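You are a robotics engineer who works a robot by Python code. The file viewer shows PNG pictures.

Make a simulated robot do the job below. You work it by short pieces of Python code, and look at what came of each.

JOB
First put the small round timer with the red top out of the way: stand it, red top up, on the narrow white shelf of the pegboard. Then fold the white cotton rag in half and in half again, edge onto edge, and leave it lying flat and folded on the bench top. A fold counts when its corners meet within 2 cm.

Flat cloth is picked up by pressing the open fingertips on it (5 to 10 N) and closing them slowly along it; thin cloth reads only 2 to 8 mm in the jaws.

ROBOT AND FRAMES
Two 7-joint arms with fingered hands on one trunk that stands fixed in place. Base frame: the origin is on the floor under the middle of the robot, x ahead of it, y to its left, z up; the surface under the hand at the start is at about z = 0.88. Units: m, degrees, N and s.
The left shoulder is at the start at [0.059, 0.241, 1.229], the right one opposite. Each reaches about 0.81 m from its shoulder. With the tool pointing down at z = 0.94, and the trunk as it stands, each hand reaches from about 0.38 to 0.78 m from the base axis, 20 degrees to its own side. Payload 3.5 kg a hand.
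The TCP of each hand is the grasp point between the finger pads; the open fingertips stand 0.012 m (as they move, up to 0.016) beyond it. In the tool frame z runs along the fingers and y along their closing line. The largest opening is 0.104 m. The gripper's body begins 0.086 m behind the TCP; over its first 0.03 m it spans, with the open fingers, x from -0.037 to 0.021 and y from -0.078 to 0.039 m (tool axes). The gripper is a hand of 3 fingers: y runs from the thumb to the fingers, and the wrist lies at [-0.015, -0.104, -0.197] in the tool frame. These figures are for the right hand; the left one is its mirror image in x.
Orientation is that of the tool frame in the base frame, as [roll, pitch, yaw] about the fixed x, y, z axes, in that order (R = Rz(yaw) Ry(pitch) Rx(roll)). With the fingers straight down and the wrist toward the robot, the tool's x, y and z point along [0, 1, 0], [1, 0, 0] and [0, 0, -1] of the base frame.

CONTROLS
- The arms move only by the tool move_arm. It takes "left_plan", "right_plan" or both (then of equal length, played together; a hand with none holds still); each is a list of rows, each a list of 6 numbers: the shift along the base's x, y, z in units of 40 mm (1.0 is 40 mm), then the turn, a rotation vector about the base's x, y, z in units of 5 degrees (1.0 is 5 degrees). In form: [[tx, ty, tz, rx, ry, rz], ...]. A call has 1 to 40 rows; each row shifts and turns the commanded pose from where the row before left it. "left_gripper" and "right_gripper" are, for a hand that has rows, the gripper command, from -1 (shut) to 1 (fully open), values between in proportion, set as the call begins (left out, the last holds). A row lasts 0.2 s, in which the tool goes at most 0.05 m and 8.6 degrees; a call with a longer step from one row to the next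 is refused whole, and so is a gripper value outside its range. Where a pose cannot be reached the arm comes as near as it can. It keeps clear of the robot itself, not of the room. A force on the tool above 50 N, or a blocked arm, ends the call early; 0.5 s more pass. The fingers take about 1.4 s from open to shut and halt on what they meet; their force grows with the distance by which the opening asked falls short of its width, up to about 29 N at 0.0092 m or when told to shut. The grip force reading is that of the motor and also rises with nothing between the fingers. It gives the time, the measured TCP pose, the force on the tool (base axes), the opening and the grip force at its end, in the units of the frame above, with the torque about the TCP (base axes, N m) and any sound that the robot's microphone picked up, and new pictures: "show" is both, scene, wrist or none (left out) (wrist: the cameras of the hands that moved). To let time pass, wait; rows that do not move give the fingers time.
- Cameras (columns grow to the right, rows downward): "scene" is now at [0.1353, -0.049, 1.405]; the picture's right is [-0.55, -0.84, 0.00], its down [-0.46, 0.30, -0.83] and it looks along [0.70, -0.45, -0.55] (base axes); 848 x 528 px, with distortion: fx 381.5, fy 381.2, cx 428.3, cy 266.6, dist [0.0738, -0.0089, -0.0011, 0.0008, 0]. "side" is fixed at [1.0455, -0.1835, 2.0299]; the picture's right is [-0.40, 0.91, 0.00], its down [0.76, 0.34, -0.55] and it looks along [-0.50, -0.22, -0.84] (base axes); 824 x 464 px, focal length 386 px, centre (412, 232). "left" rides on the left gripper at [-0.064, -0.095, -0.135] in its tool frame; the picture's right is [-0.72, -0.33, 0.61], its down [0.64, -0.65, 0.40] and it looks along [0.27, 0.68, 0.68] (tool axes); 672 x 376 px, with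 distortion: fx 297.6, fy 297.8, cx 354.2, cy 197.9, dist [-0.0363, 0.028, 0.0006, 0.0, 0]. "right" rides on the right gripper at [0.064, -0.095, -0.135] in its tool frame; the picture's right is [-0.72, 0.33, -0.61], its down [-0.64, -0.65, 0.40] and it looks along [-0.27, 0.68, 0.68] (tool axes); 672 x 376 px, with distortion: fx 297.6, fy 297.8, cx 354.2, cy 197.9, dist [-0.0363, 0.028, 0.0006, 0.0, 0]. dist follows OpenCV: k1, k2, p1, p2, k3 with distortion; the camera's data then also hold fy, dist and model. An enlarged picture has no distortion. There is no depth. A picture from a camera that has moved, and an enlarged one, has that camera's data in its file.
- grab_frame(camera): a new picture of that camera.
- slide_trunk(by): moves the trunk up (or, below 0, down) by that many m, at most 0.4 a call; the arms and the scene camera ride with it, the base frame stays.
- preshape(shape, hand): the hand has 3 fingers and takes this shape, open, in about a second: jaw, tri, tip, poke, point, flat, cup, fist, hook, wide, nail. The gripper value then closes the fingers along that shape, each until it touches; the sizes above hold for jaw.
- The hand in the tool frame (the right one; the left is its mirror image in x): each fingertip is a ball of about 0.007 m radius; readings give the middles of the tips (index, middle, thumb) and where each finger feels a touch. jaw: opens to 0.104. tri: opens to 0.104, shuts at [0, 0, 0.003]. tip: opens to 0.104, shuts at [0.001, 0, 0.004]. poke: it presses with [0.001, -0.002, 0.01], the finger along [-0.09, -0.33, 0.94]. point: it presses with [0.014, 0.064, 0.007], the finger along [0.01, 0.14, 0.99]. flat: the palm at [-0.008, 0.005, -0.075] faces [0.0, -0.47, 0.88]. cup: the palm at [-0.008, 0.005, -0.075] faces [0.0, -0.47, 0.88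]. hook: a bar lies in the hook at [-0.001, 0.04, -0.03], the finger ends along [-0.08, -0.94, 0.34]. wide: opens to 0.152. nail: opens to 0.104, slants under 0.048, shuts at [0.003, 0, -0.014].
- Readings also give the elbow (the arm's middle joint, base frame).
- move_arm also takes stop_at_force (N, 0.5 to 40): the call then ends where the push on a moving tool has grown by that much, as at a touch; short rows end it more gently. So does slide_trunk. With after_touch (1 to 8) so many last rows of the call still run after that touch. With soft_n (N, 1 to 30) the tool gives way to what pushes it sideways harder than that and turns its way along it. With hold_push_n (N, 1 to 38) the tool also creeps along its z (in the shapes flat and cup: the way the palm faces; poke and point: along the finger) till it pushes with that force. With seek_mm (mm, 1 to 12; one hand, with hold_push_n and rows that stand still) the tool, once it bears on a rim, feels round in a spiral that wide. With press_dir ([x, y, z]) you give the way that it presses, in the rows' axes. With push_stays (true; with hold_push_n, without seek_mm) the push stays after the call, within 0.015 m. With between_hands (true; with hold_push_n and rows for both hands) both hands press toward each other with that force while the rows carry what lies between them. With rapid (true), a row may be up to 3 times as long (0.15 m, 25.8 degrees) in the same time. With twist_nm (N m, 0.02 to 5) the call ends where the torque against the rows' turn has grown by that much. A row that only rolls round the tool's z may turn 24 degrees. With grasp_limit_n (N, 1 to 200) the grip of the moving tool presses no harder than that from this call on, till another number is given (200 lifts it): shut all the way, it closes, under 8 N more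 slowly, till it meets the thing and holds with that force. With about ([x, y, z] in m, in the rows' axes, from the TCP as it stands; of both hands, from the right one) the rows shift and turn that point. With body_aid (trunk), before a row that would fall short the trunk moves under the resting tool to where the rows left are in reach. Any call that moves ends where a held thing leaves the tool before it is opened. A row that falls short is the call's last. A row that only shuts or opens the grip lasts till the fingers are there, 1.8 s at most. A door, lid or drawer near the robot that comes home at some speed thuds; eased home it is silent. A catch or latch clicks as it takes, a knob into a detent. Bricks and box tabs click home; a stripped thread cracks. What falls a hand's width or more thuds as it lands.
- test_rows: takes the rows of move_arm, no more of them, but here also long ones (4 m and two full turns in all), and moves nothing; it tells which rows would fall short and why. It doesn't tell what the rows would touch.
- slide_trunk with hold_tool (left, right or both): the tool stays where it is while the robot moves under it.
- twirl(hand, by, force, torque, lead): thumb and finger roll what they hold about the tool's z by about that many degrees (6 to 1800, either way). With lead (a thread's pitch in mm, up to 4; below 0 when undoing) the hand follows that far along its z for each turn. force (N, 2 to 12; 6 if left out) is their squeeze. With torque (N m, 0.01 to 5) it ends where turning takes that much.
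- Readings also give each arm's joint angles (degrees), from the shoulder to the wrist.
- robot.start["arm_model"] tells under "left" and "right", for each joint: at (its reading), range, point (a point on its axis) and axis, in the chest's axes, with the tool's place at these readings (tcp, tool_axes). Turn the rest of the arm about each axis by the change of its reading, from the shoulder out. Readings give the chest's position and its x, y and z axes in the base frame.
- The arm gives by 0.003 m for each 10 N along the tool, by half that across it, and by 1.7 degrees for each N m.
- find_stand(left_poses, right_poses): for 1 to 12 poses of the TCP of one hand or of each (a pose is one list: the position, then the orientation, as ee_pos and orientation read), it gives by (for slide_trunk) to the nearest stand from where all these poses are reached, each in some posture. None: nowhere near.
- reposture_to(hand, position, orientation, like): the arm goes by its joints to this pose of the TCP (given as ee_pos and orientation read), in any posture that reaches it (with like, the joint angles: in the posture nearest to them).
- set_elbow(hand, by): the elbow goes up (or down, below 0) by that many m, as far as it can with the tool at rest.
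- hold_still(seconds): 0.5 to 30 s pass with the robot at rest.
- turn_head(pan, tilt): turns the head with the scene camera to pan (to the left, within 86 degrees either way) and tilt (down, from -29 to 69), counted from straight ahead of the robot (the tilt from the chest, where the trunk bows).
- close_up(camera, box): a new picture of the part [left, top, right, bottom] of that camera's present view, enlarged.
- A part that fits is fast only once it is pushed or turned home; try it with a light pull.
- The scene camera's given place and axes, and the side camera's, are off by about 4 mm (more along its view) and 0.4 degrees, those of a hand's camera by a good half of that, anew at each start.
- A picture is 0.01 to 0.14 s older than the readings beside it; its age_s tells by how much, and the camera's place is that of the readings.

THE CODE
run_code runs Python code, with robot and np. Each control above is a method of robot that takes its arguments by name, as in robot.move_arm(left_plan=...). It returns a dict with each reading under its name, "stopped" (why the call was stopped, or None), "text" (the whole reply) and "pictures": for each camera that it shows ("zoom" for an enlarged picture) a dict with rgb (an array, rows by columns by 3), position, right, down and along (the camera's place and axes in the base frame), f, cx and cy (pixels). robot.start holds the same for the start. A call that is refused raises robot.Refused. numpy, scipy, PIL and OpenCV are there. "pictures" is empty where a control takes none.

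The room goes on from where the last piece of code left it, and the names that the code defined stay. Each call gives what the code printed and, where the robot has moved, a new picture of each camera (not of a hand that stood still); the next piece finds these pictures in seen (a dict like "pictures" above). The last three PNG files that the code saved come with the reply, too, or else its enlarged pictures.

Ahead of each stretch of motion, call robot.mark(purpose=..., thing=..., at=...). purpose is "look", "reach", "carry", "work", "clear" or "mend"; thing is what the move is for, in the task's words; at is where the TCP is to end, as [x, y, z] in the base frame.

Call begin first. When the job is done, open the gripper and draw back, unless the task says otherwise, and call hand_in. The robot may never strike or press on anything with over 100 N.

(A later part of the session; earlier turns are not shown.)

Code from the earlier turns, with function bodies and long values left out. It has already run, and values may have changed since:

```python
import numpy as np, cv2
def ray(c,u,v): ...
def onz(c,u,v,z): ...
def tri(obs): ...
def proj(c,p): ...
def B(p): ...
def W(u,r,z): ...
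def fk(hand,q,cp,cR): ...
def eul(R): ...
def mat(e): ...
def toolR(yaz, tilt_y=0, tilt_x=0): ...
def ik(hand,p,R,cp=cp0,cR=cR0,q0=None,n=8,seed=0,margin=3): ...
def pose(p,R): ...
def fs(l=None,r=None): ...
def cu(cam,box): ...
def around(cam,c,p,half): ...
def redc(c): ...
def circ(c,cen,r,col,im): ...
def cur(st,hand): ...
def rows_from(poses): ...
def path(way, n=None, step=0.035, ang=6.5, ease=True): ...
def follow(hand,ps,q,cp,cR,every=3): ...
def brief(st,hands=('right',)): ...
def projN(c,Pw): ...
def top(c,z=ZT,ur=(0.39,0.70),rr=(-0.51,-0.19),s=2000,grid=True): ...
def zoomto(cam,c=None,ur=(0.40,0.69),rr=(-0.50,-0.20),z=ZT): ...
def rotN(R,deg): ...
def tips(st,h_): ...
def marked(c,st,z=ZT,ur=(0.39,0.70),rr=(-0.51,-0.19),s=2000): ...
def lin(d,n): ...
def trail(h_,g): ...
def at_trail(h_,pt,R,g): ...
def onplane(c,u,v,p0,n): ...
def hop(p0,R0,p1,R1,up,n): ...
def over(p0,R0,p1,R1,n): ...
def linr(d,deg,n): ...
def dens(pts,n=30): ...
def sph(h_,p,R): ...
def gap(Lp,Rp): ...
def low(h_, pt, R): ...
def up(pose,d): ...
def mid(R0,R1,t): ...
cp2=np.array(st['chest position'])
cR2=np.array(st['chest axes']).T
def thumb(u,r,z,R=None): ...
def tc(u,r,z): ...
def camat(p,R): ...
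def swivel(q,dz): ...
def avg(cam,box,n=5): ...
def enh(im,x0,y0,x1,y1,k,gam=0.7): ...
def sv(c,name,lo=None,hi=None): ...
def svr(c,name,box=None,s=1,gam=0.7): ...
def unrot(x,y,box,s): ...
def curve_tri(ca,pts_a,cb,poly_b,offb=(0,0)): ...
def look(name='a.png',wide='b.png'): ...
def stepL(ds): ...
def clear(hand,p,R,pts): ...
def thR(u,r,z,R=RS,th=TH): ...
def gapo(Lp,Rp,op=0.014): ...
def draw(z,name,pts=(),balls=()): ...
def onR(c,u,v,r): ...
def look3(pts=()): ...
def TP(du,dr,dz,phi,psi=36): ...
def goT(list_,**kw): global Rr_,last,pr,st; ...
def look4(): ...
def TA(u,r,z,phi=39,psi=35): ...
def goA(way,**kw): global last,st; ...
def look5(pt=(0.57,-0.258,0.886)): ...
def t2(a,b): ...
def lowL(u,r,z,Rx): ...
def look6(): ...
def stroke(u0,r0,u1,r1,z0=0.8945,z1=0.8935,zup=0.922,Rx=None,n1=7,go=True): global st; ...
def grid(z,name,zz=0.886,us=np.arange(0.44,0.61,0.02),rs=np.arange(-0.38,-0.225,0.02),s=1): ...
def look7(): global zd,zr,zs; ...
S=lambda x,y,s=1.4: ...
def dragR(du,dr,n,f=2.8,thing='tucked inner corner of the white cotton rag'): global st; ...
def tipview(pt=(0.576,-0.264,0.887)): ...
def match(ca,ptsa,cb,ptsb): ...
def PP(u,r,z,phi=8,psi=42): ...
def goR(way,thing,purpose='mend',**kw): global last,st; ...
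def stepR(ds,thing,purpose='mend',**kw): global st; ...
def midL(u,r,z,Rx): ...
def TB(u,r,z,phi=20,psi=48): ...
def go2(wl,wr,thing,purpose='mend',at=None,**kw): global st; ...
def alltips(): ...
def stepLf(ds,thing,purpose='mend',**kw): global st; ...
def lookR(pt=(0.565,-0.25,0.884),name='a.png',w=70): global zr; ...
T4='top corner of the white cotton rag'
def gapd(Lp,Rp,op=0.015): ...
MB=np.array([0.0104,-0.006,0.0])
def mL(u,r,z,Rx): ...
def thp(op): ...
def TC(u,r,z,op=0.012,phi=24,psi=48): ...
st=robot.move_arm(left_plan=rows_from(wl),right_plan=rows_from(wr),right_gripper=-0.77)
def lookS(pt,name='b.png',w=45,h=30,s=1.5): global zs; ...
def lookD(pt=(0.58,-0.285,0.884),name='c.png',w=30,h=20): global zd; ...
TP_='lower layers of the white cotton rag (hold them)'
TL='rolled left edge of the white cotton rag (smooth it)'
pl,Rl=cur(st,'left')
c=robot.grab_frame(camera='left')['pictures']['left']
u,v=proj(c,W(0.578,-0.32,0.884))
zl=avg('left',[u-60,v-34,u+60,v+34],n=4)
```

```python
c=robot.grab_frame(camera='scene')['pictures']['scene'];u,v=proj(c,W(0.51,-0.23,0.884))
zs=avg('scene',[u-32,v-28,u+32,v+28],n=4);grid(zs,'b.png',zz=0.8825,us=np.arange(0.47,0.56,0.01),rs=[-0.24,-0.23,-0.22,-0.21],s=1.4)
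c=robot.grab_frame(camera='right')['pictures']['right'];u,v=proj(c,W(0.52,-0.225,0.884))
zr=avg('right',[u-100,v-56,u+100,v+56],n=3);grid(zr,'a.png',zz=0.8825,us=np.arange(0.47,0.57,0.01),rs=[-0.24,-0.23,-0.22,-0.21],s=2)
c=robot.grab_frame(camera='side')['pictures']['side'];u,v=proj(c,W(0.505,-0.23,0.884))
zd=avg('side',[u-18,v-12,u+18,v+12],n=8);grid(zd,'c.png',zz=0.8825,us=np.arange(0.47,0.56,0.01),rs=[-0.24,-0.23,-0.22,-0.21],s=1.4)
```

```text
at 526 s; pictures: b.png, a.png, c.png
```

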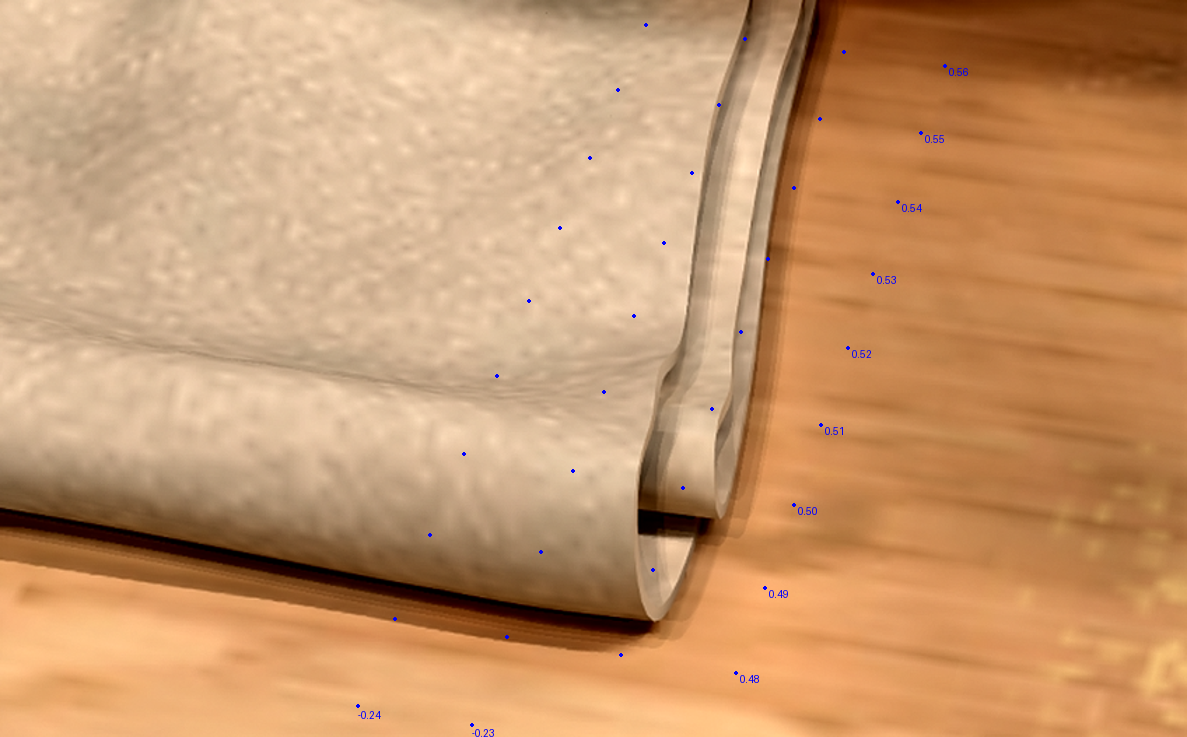

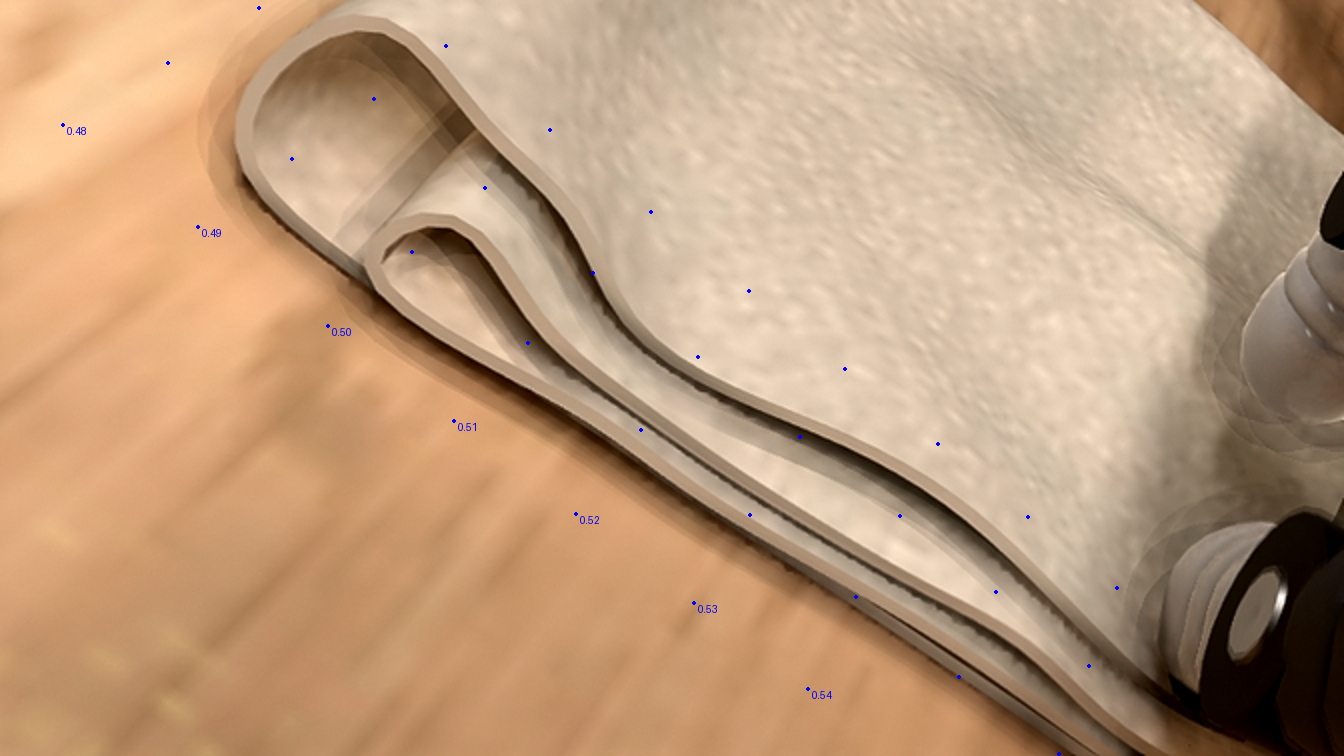

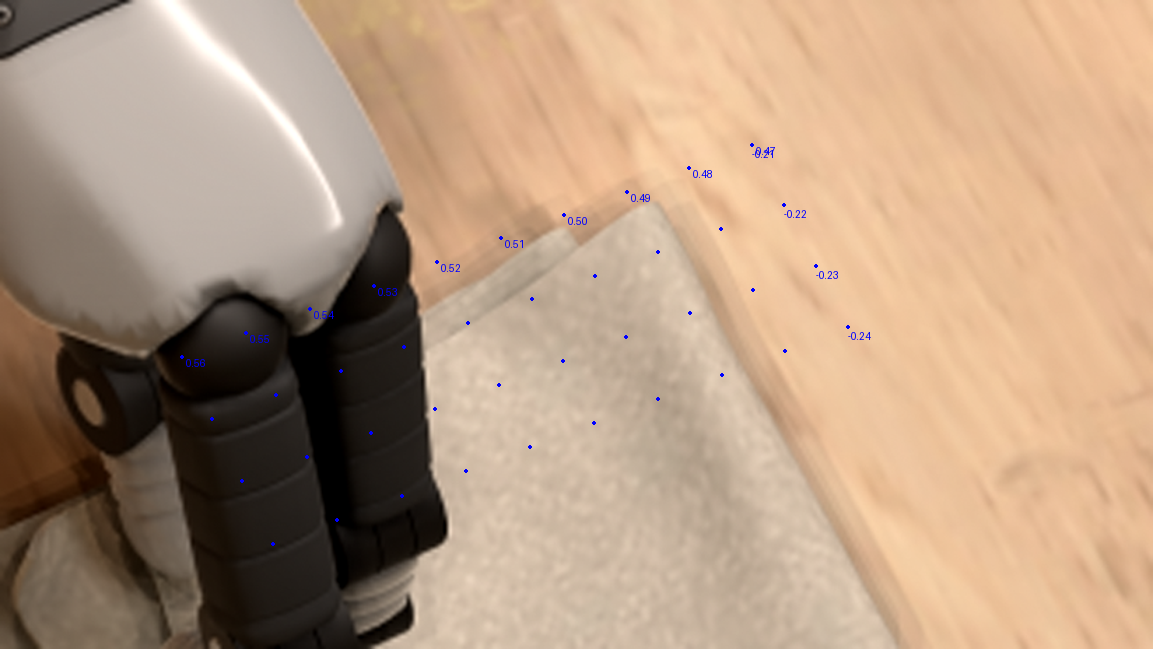

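```python
print('l3');match(zr,[(a/2,b/2) for a,b in [(430,218),(485,240),(540,330),(620,400),(740,480)]],zs,[(a/1.4,b/1.4) for a,b in [(718,510),(715,470),(716,430),(731,395),(733,350),(745,290),(755,220),(765,150)]])
print('l4');match(zr,[(a/2,b/2) for a,b in [(370,20),(470,115),(570,215),(630,315),(720,385),(820,428)]],zs,[(a/1.4,b/1.4) for a,b in [(645,600),(638,540),(639,470),(652,425),(662,375),(682,345),(690,290),(700,210),(715,120)]])
pl,Rl=cur(st,'left');bl=B(pl+Rl@MB)
RH5=toolR(-44,-14,-24)
wl=path([(pl,Rl),mL(0.52,-0.325,0.93,mid(Rl,RH5,0.4)),mL(0.495,-0.265,0.93,RH5),mL(0.503,-0.218,0.914,RH5),mL(0.507,-0.2135,0.900,RH5)],n=12)
print([gapd(w,cur(st,'right'),0.009)[0] for w in wl]);o=follow('left',wl,st['left_joint angles'],cp2,cR2,every=4)
Lp=mL(0.507,-0.2135,0.891,RH5);print(gapd(Lp,cur(st,'right'),0.009),[B(x) for x in sph('left',*Lp)[[0,7,13,14,20]]])
```

```text
l3
(215.0, 109.0) [ 0.4997 -0.2167  0.8886] [0.0, 0.0]
(242.5, 120.0) [ 0.5033 -0.2166  0.8901] [0.0, 0.0]
(270.0, 165.0) [ 0.51   -0.2181  0.8857] [0.0, 0.0]
(310.0, 200.0) [ 0.5174 -0.2198  0.8836] [0.0, 0.0]
(370.0, 240.0) [ 0.5278 -0.2212  0.8834] [0.0, 0.0]
l4
(185.0, 10.0) [ 0.4883 -0.2202  0.8955] [0.0, 0.0]
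(235.0, 57.5) [ 0.4969 -0.2213  0.8936] [0.0, 0.0]
(285.0, 107.5) [ 0.5061 -0.2224  0.8915] [0.0, 0.0]
(315.0, 157.5) [ 0.5139 -0.2236  0.8869] [0.0, 0.0]
(360.0, 192.5) [ 0.5222 -0.2251  0.8858] [0.0, 0.0]
(410.0, 214.0) [ 0.5299 -0.2263  0.8874] [0.0, 0.0]
[0.0381, 0.0379, 0.0348, 0.0314, 0.0251, 0.0192, 0.0186, 0.0174, 0.0186, 0.0166, 0.0137, 0.0122, 0.0127]
0 0.0 [109.   3. -84.  66.  88. -41.  31.] elb [0.432 0.23  1.033] wr [ 0.585 -0.002  1.063]
4 0.0 [112.  12. -86.  89.  67. -41.  56.] elb [0.43  0.276 1.049] wr [0.517 0.012 1.074]
8 0.0 [111.   8. -86. 103.  44. -53.  76.] elb [0.432 0.255 1.043] wr [ 0.434 -0.024  1.064]
12 0.0 [108.   1. -88. 101.  37. -55.  81.] elb [0.432 0.217 1.025] wr [ 0.414 -0.062  1.035]
(0.0146, (5, 16)) [array([ 0.5172, -0.1971,  0.8963]), array([ 0.5258, -0.2206,  0.9115]), array([ 0.4895, -0.2044,  0.8986]), array([ 0.4682, -0.2078,  0.9139]), array([ 0.3717, -0.16  ,  0.9935])]
at 526 s; pictures: none, as the robot has not moved
```

```python
wl=path([(pl,Rl),mL(0.52,-0.325,0.93,mid(Rl,RH5,0.4)),mL(0.495,-0.265,0.93,RH5),mL(0.503,-0.218,0.914,RH5),mL(0.507,-0.2145,0.901,RH5)],n=12)
robot.mark(purpose='mend',thing=TP_,at=[float(x) for x in wl[-1][0]])
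st=robot.move_arm(left_plan=rows_from(wl));brief(st,('left','right'));alltips()
def lookN():
    global zs,zl,zr
    c=robot.grab_frame(camera='scene')['pictures']['scene'];u,v=proj(c,W(0.507,-0.22,0.886))
    zs=avg('scene',[u-30,v-22,u+30,v+22],n=4);grid(zs,'b.png',zz=0.8825,us=np.arange(0.48,0.545,0.01),rs=[-0.23,-0.22,-0.21],s=1.4)
    c=robot.grab_frame(camera='left')['pictures']['left'];u,v=proj(c,W(0.505,-0.22,0.888))
    zl=avg('left',[u-60,v-34,u+60,v+34],n=4);grid(zl,'c.png',zz=0.8825,us=np.arange(0.48,0.545,0.01),rs=[-0.23,-0.22,-0.21],s=2)
    c=robot.grab_frame(camera='right')['pictures']['right'];u,v=proj(c,W(0.535,-0.225,0.886))
    zr=avg('right',[u-120,v-68,u+120,v+68],n=3);grid(zr,'a.png',zz=0.8825,us=np.arange(0.48,0.61,0.01),rs=[-0.23,-0.22,-0.21],s=2)
lookN()
```

```text
t 529.2 stopped None
left {'ee_pos': [0.5077, -0.2212, 0.907], 'orientation': [156.3, 13.9, 45.8], 'ft_force': [0.2, 0.1, -0.1], 'grip_width': 0.0, 'gripper_force': 8.2, 'fingertips': [[-0.0065, 0.0008, 0.003], [0.0095, -0.0071, -0.0014], [0.0022, 0.0104, -0.0028]], 'joint angles': [110.0, 0.7, -90.0, 99.8, 38.2, -53.2, 82.5], 'elbow': [0.4321, 0.2151, 1.0394]}
right {'ee_pos': [0.5761, -0.2266, 0.9004], 'orientation': [156.1, 0.1, 137.8], 'ft_force': [0.0, -1.3, 5.0], 'grip_width': 0.0113, 'gripper_force': 0.1, 'fingertips': [[0.0054, 0.0121, 0.0038], [-0.011, 0.0125, 0.0037], [-0.0004, -0.0131, 0.0025]], 'joint angles': [135.2, 72.2, -120.0, 114.1, -65.3, 23.8, 158.5], 'elbow': [0.2379, -0.5194, 1.0652]}
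left [array([ 0.5174, -0.1957,  0.9062]), array([ 0.5082, -0.2113,  0.9032]), array([ 0.5238, -0.2065,  0.913 ])]
right [array([ 0.5616, -0.2595,  0.9018]), array([ 0.5779, -0.2606,  0.9021]), array([ 0.5685, -0.2362,  0.8928])]
at 532 s; pictures: scene, left, side, b.png, c.png, a.png
```

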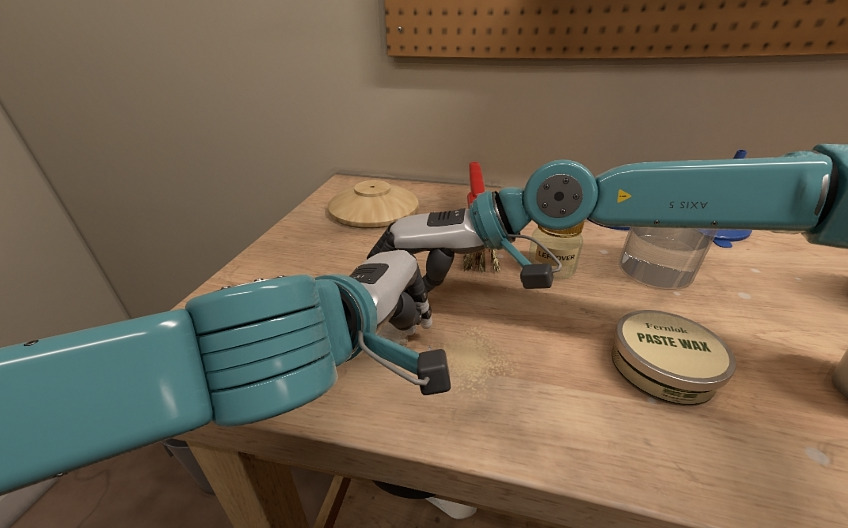

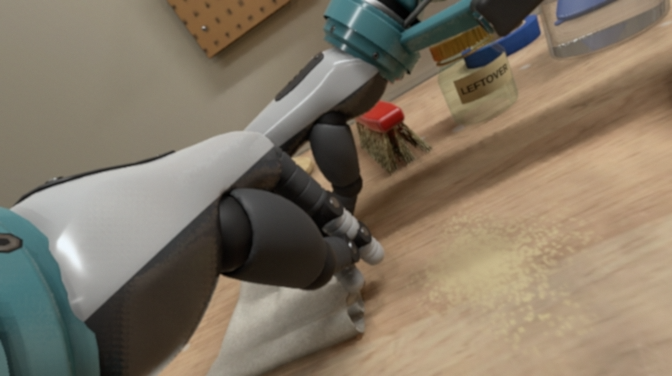

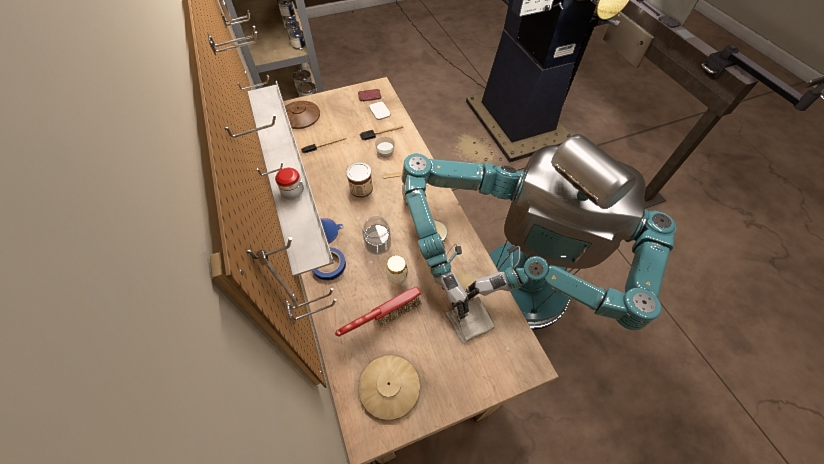

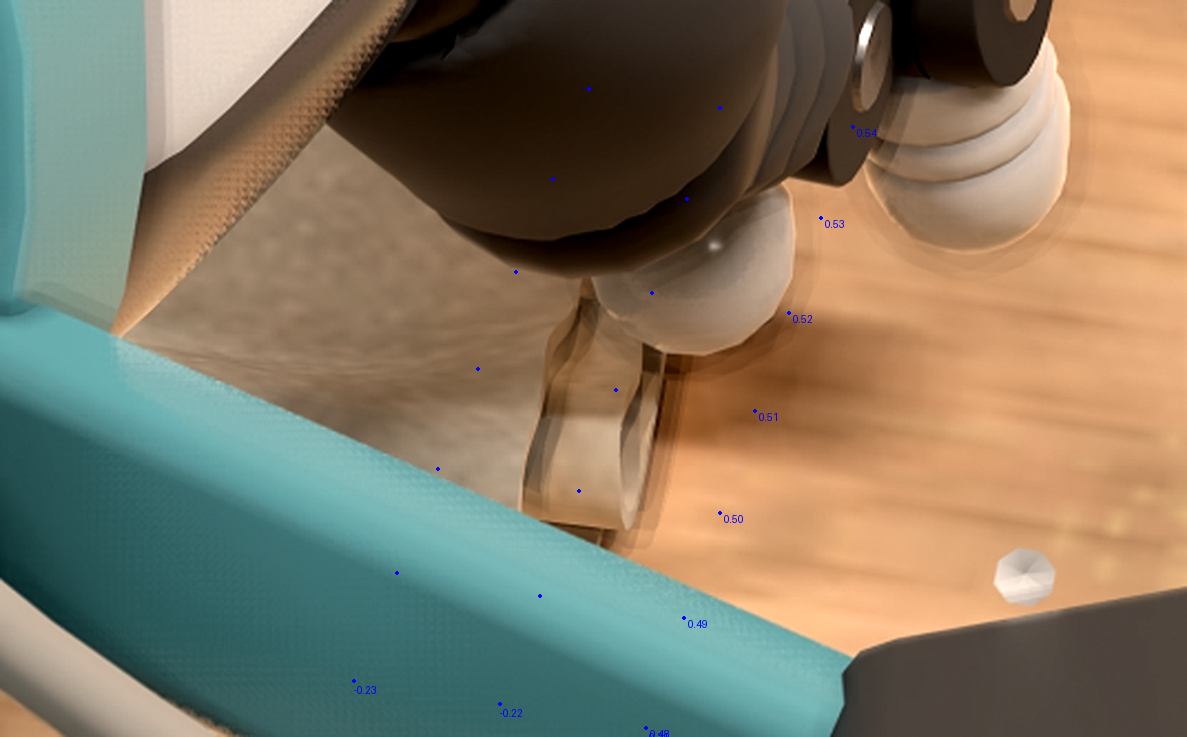

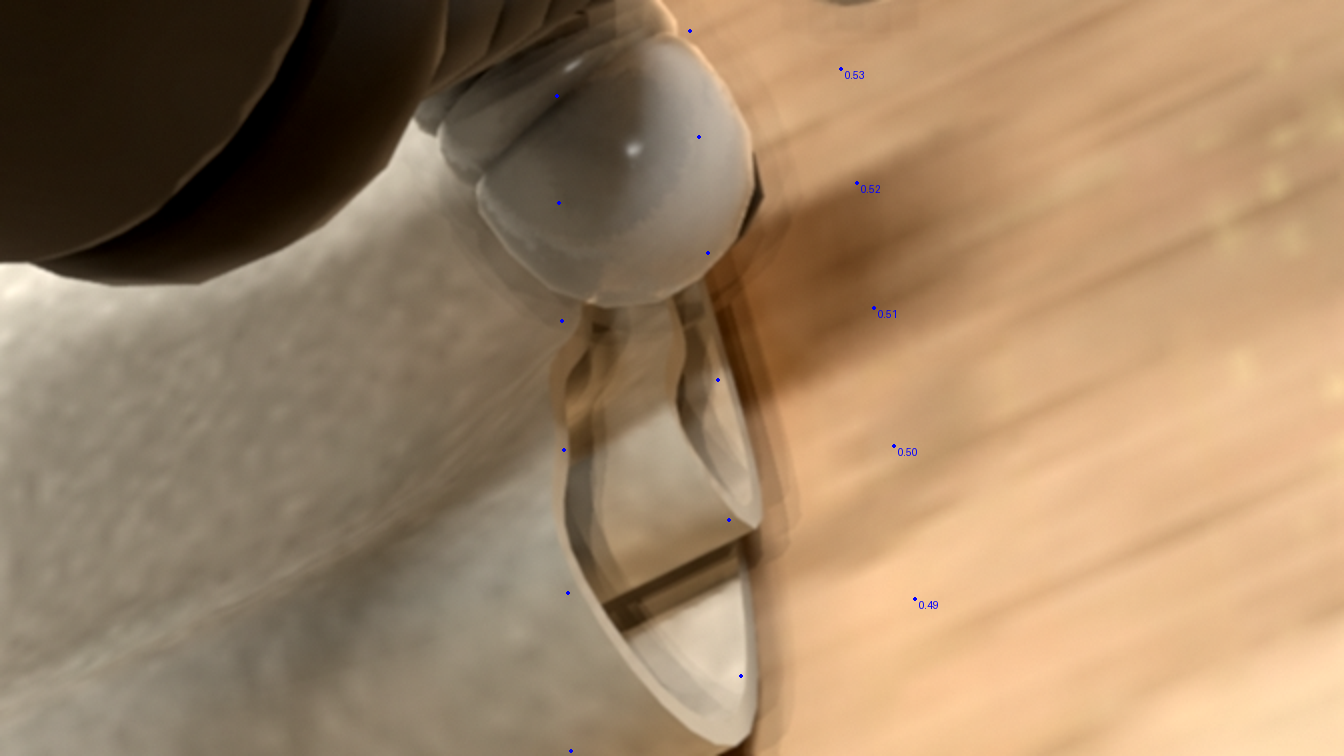

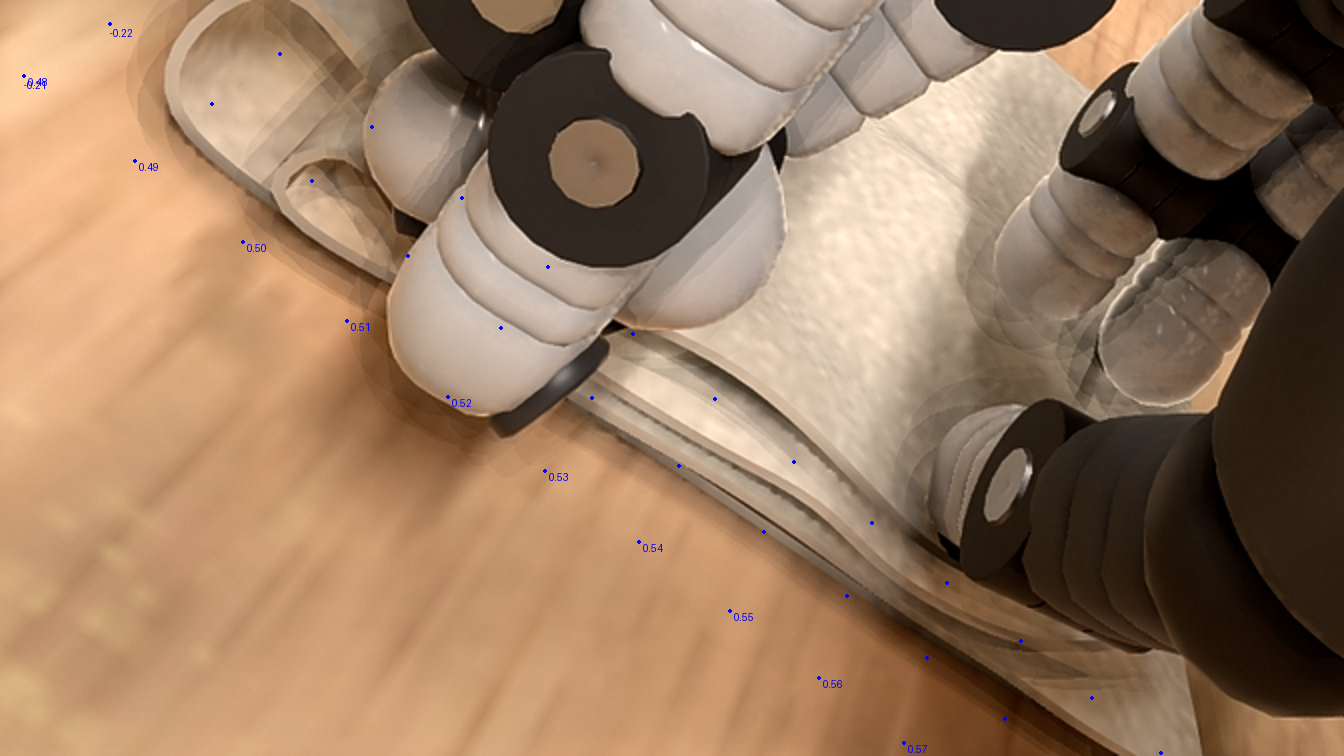

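```python
p,r=tri([(zs,695/1.4,252/1.4),(zl,616/2,172/2),(zr,447/2,135/2)]);print('ball',B(p),r)
print('scene',B(onz(zs,695/1.4,252/1.4,p[2])),'left',B(onz(zl,616/2,172/2,p[2])))
p2,r=tri([(zs,626/1.4,528/1.4),(zl,757/2,527/2),(zr,275/2,195/2)]);print('inner nose',B(p2),r)
print('l3 scene',[B(onz(zs,a/1.4,b/1.4,z)) for a,b,z in [(622,430,0.890),(640,385,0.8857),(644,350,0.884)]],'l3 left',[B(onz(zl,a/2,b/2,z)) for a,b,z in [(678,410,0.890),(683,345,0.8857),(672,300,0.884)]])
```

```text
ball [ 0.506  -0.2139  0.9007] [0.0012, 0.0018, 0.0008]
scene [ 0.5058 -0.2127  0.9007] left [ 0.5072 -0.216   0.9007]
inner nose [ 0.4987 -0.2172  0.8818] [0.0011, 0.0013, 0.0003]
l3 scene [array([ 0.4989, -0.2164,  0.89  ]), array([ 0.5076, -0.2175,  0.8857]), array([ 0.5128, -0.2186,  0.884 ])] l3 left [array([ 0.5009, -0.2187,  0.89  ]), array([ 0.5101, -0.2204,  0.8857]), array([ 0.5158, -0.2218,  0.884 ])]
at 532 s; pictures: none, as the robot has not moved
```

```python
stepLf([(0.0005,-0.002,-0.003),(0,-0.0008,-0.005),(0,0,-0.003)],TP_)
stepLf([(0,0,0)]*5,TP_,hold_push_n=5,press_dir=[0,0,-1],push_stays=True)
stepR([(0.002,-0.0002,0)]*4,T4,hold_push_n=3.2,press_dir=[0,0,-1])
print(st['left_ft_force']);lookN()
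```

```text
t 533.1 stopped None
left {'ee_pos': [0.5112, -0.2188, 0.8947], 'orientation': [156.3, 13.9, 45.8], 'ft_force': [0.3, -0.1, 0.7], 'grip_width': 0.0, 'gripper_force': 7.8, 'fingertips': [[-0.0069, -0.0012, 0.0028], [0.01, -0.0072, 0.0001], [0.0012, 0.0108, -0.0023]], 'joint angles': [108.5, 1.1, -90.7, 99.6, 36.6, -52.5, 82.5], 'elbow': [0.431, 0.2162, 1.0306]}
left [array([ 0.5163, -0.1993,  0.8934]), array([ 0.5095, -0.2157,  0.8894]), array([ 0.5251, -0.2096,  0.9007])]
right [array([ 0.5624, -0.2599,  0.9022]), array([ 0.5788, -0.261 ,  0.9025]), array([ 0.5691, -0.2369,  0.8915])]
t 534.7 stopped None
left {'ee_pos': [0.5099, -0.2179, 0.8941], 'orientation': [156.1, 13.8, 45.9], 'ft_force': [0.1, 0.3, 5.1], 'mean force': [-0.21, -0.04, 3.82], 'grip_width': 0.0, 'gripper_force': 8.1, 'fingertips': [[-0.0069, -0.0012, 0.0028], [0.01, -0.0072, 0.0001], [0.0012, 0.0108, -0.0023]], 'joint angles': [108.3, 1.1, -90.7, 99.8, 36.2, -52.5, 82.5], 'elbow': [0.4364, 0.2186, 1.0302]}
left [array([ 0.5148, -0.199 ,  0.8928]), array([ 0.5079, -0.2154,  0.8888]), array([ 0.5235, -0.2093,  0.9001])]
right [array([ 0.562 , -0.2593,  0.9019]), array([ 0.5784, -0.2604,  0.9022]), array([ 0.5684, -0.2359,  0.8923])]
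t 536.0 stopped None
right {'ee_pos': [0.5824, -0.2302, 0.901], 'orientation': [156.1, -0.1, 137.8], 'ft_force': [-2.1, 1.5, 3.7], 'grip_width': 0.0131, 'gripper_force': 0.1, 'fingertips': [[0.0054, 0.0121, 0.0038], [-0.011, 0.0125, 0.0037], [0.0019, -0.0139, 0.0035]], 'joint angles': [133.7, 71.8, -118.6, 112.1, -62.4, 24.5, 155.4], 'elbow': [0.2419, -0.5189, 1.0702]}
tcp [ 0.5746 -0.249   0.901 ] tips [array([ 0.5686, -0.2614,  0.9024]), array([ 0.585 , -0.2625,  0.9027]), array([ 0.5732, -0.2377,  0.8922])]
[0.5, -1.0, 3.8]
at 539 s; pictures: scene, right, left, side, b.png, c.png, a.png
```

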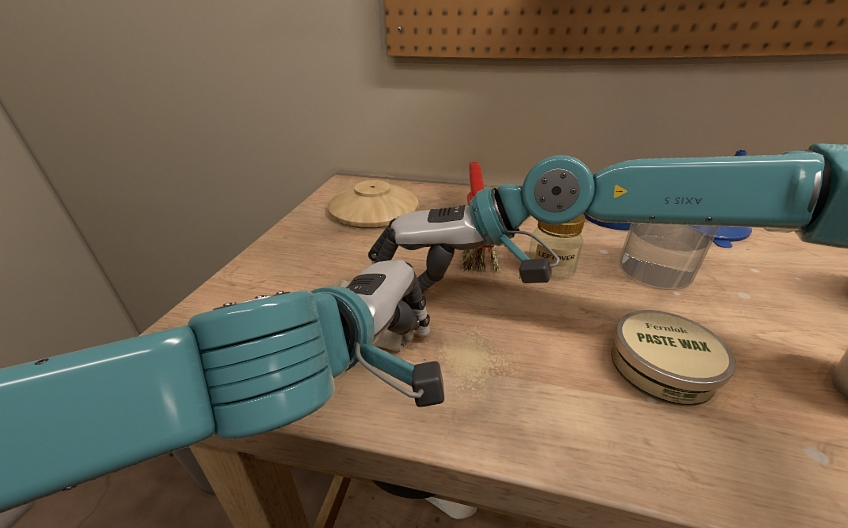

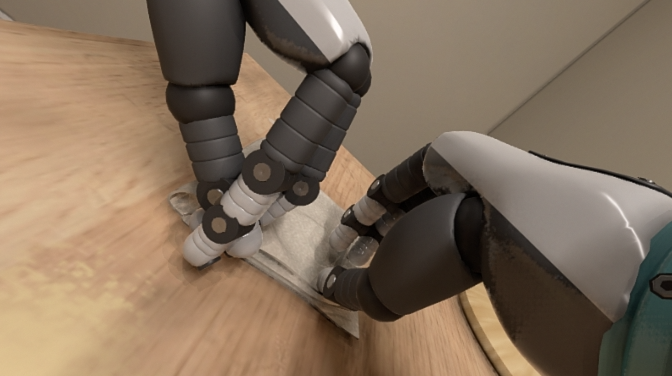

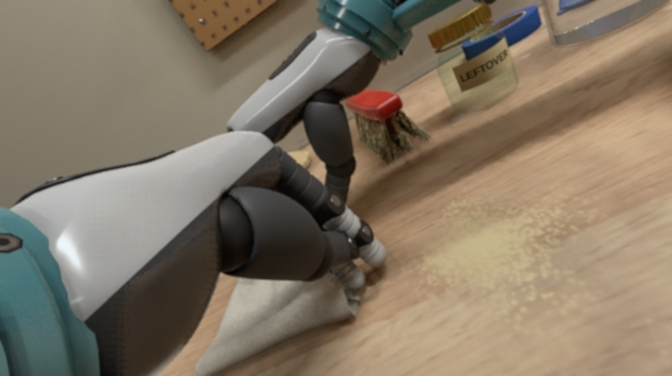

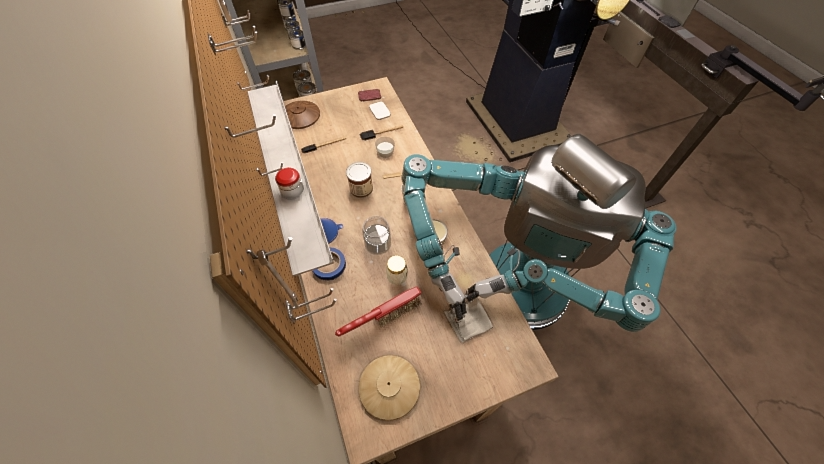

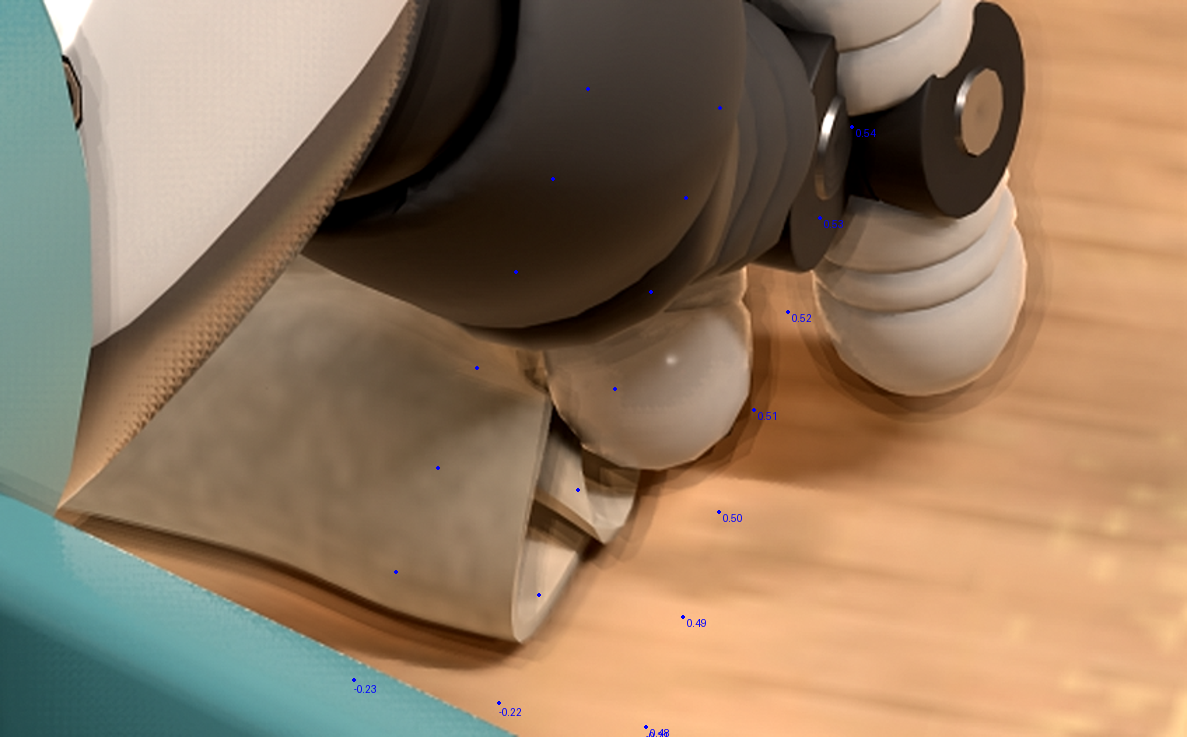

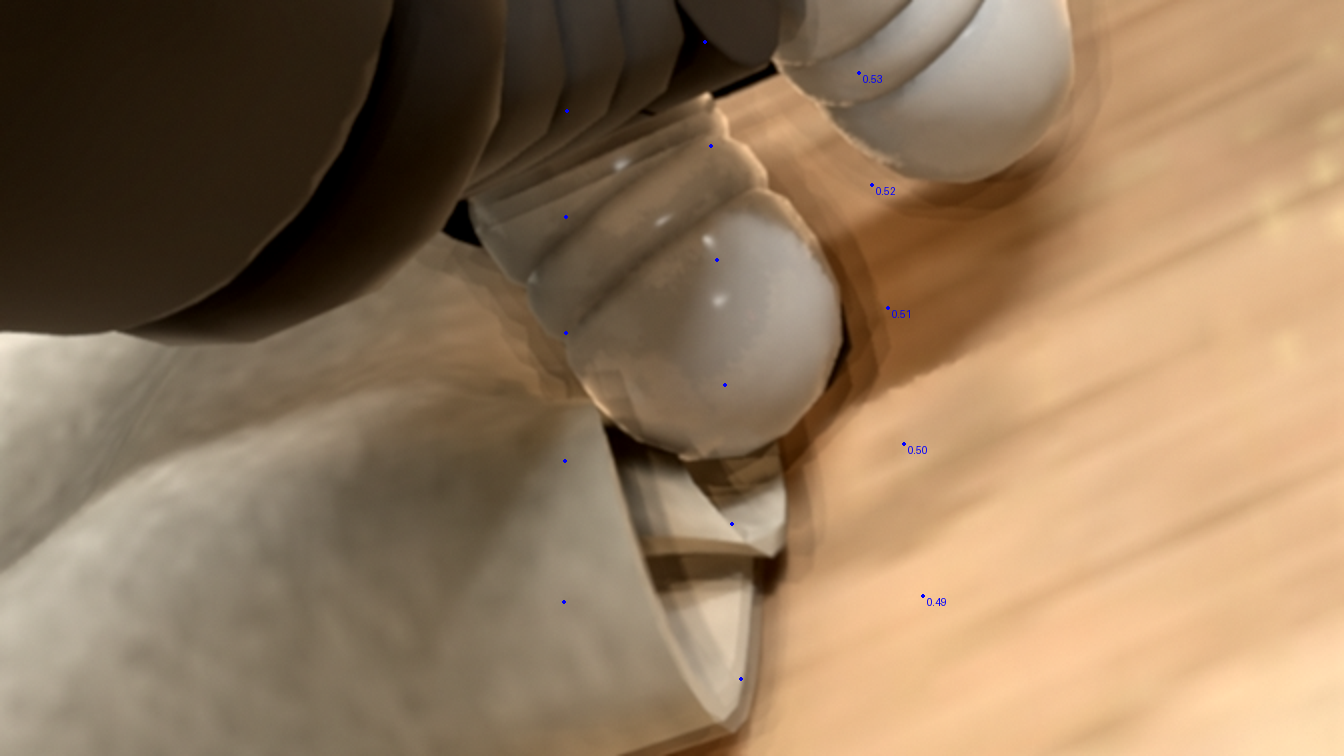

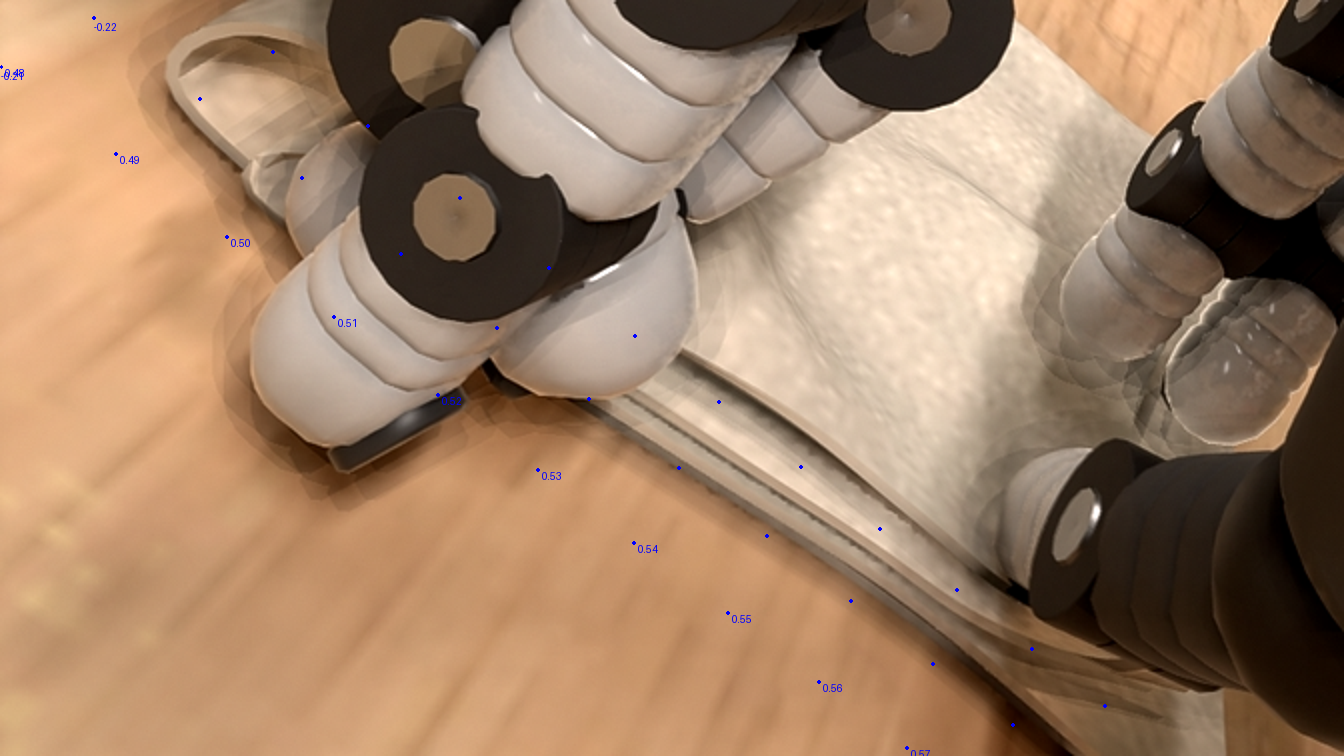

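```python
lookD((0.58,-0.275,0.884),w=34,h=22);lookR((0.585,-0.228,0.884),w=55)
```

```text
at 543 s; pictures: c.png, a.png
```

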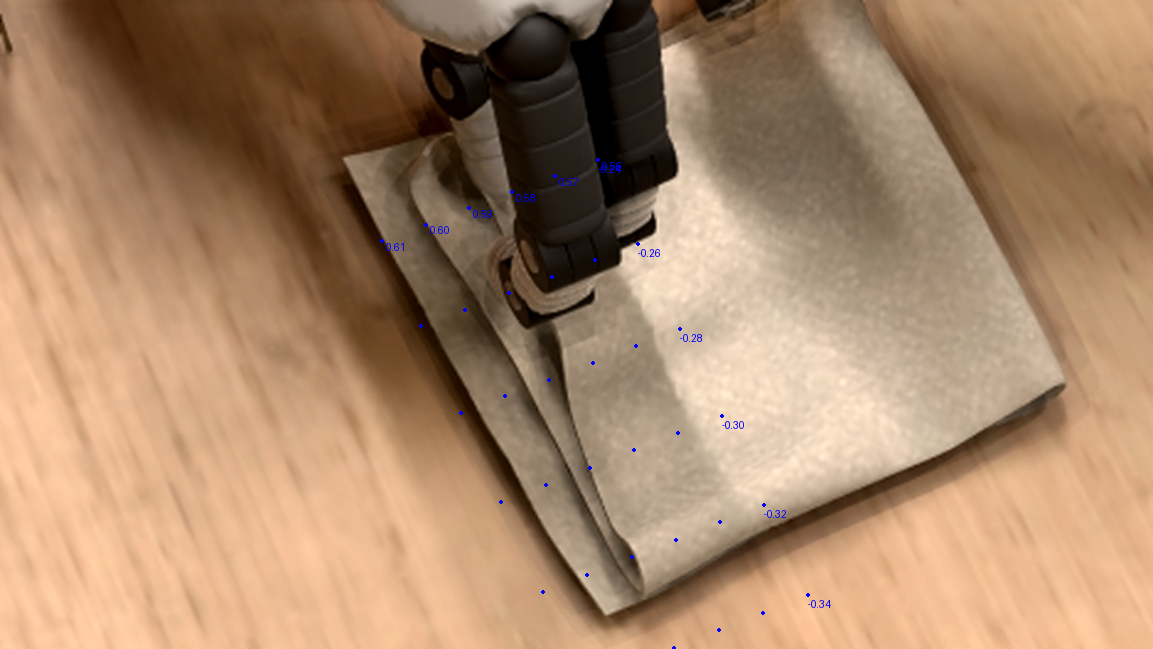

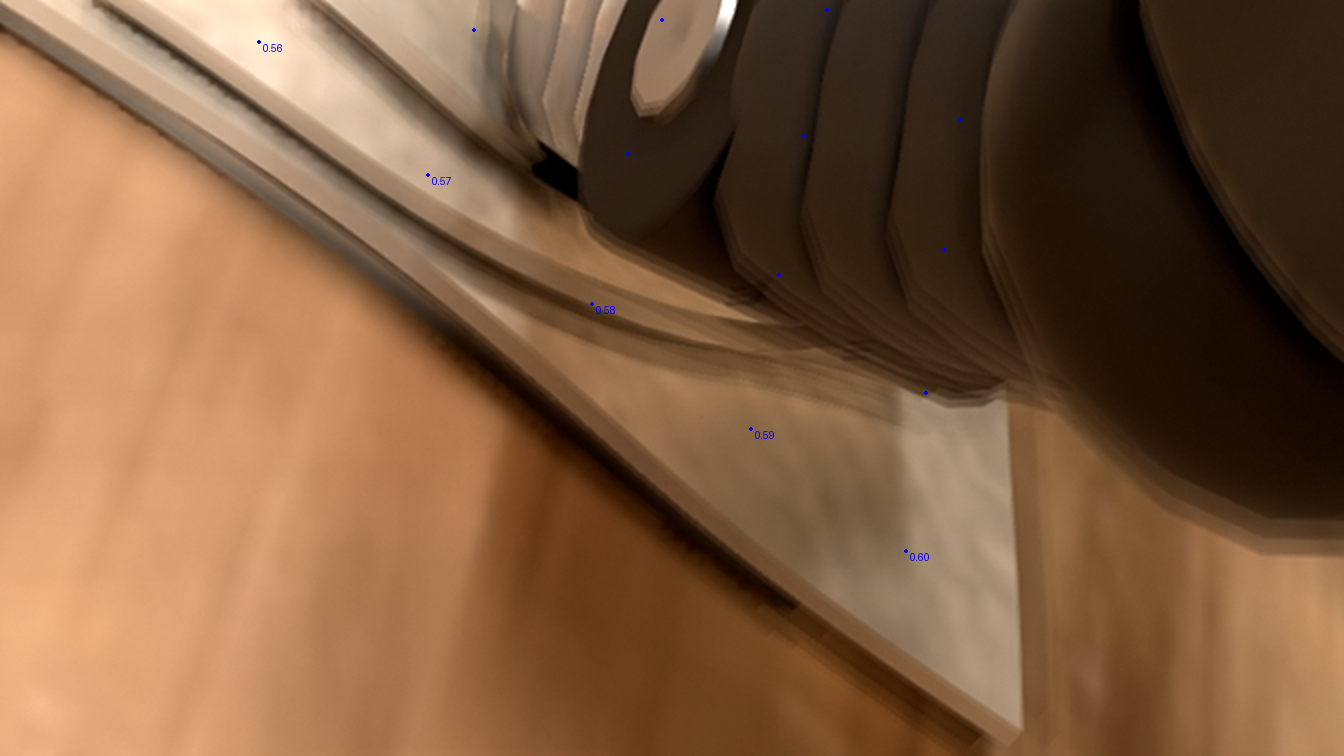

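```python
stepR([(0.00175,-0.0001,0)]*4,T4,hold_push_n=3.2,press_dir=[0,0,-1])
print(st['left_ft_force']);lookN();lookD((0.58,-0.275,0.884),w=34,h=22);lookR((0.585,-0.228,0.884),w=55)
```

```text
t 544.1 stopped None
right {'ee_pos': [0.5882, -0.2348, 0.9004], 'orientation': [156.0, -0.2, 138.0], 'ft_force': [-1.0, 1.7, 3.9], 'grip_width': 0.0109, 'gripper_force': 0.0, 'fingertips': [[0.0054, 0.0121, 0.0038], [-0.011, 0.0125, 0.0037], [0.0003, -0.0141, 0.0033]], 'joint angles': [132.6, 71.6, -117.5, 110.5, -60.3, 25.2, 152.8], 'elbow': [0.2439, -0.52, 1.0652]}
tcp [ 0.5819 -0.2499  0.9004] tips [array([ 0.5759, -0.2622,  0.9019]), array([ 0.5923, -0.2634,  0.9021]), array([ 0.5822, -0.2384,  0.8917])]
[0.5, -1.0, 3.9]
at 550 s; pictures: scene, right, side, b.png, c.png, a.png
```

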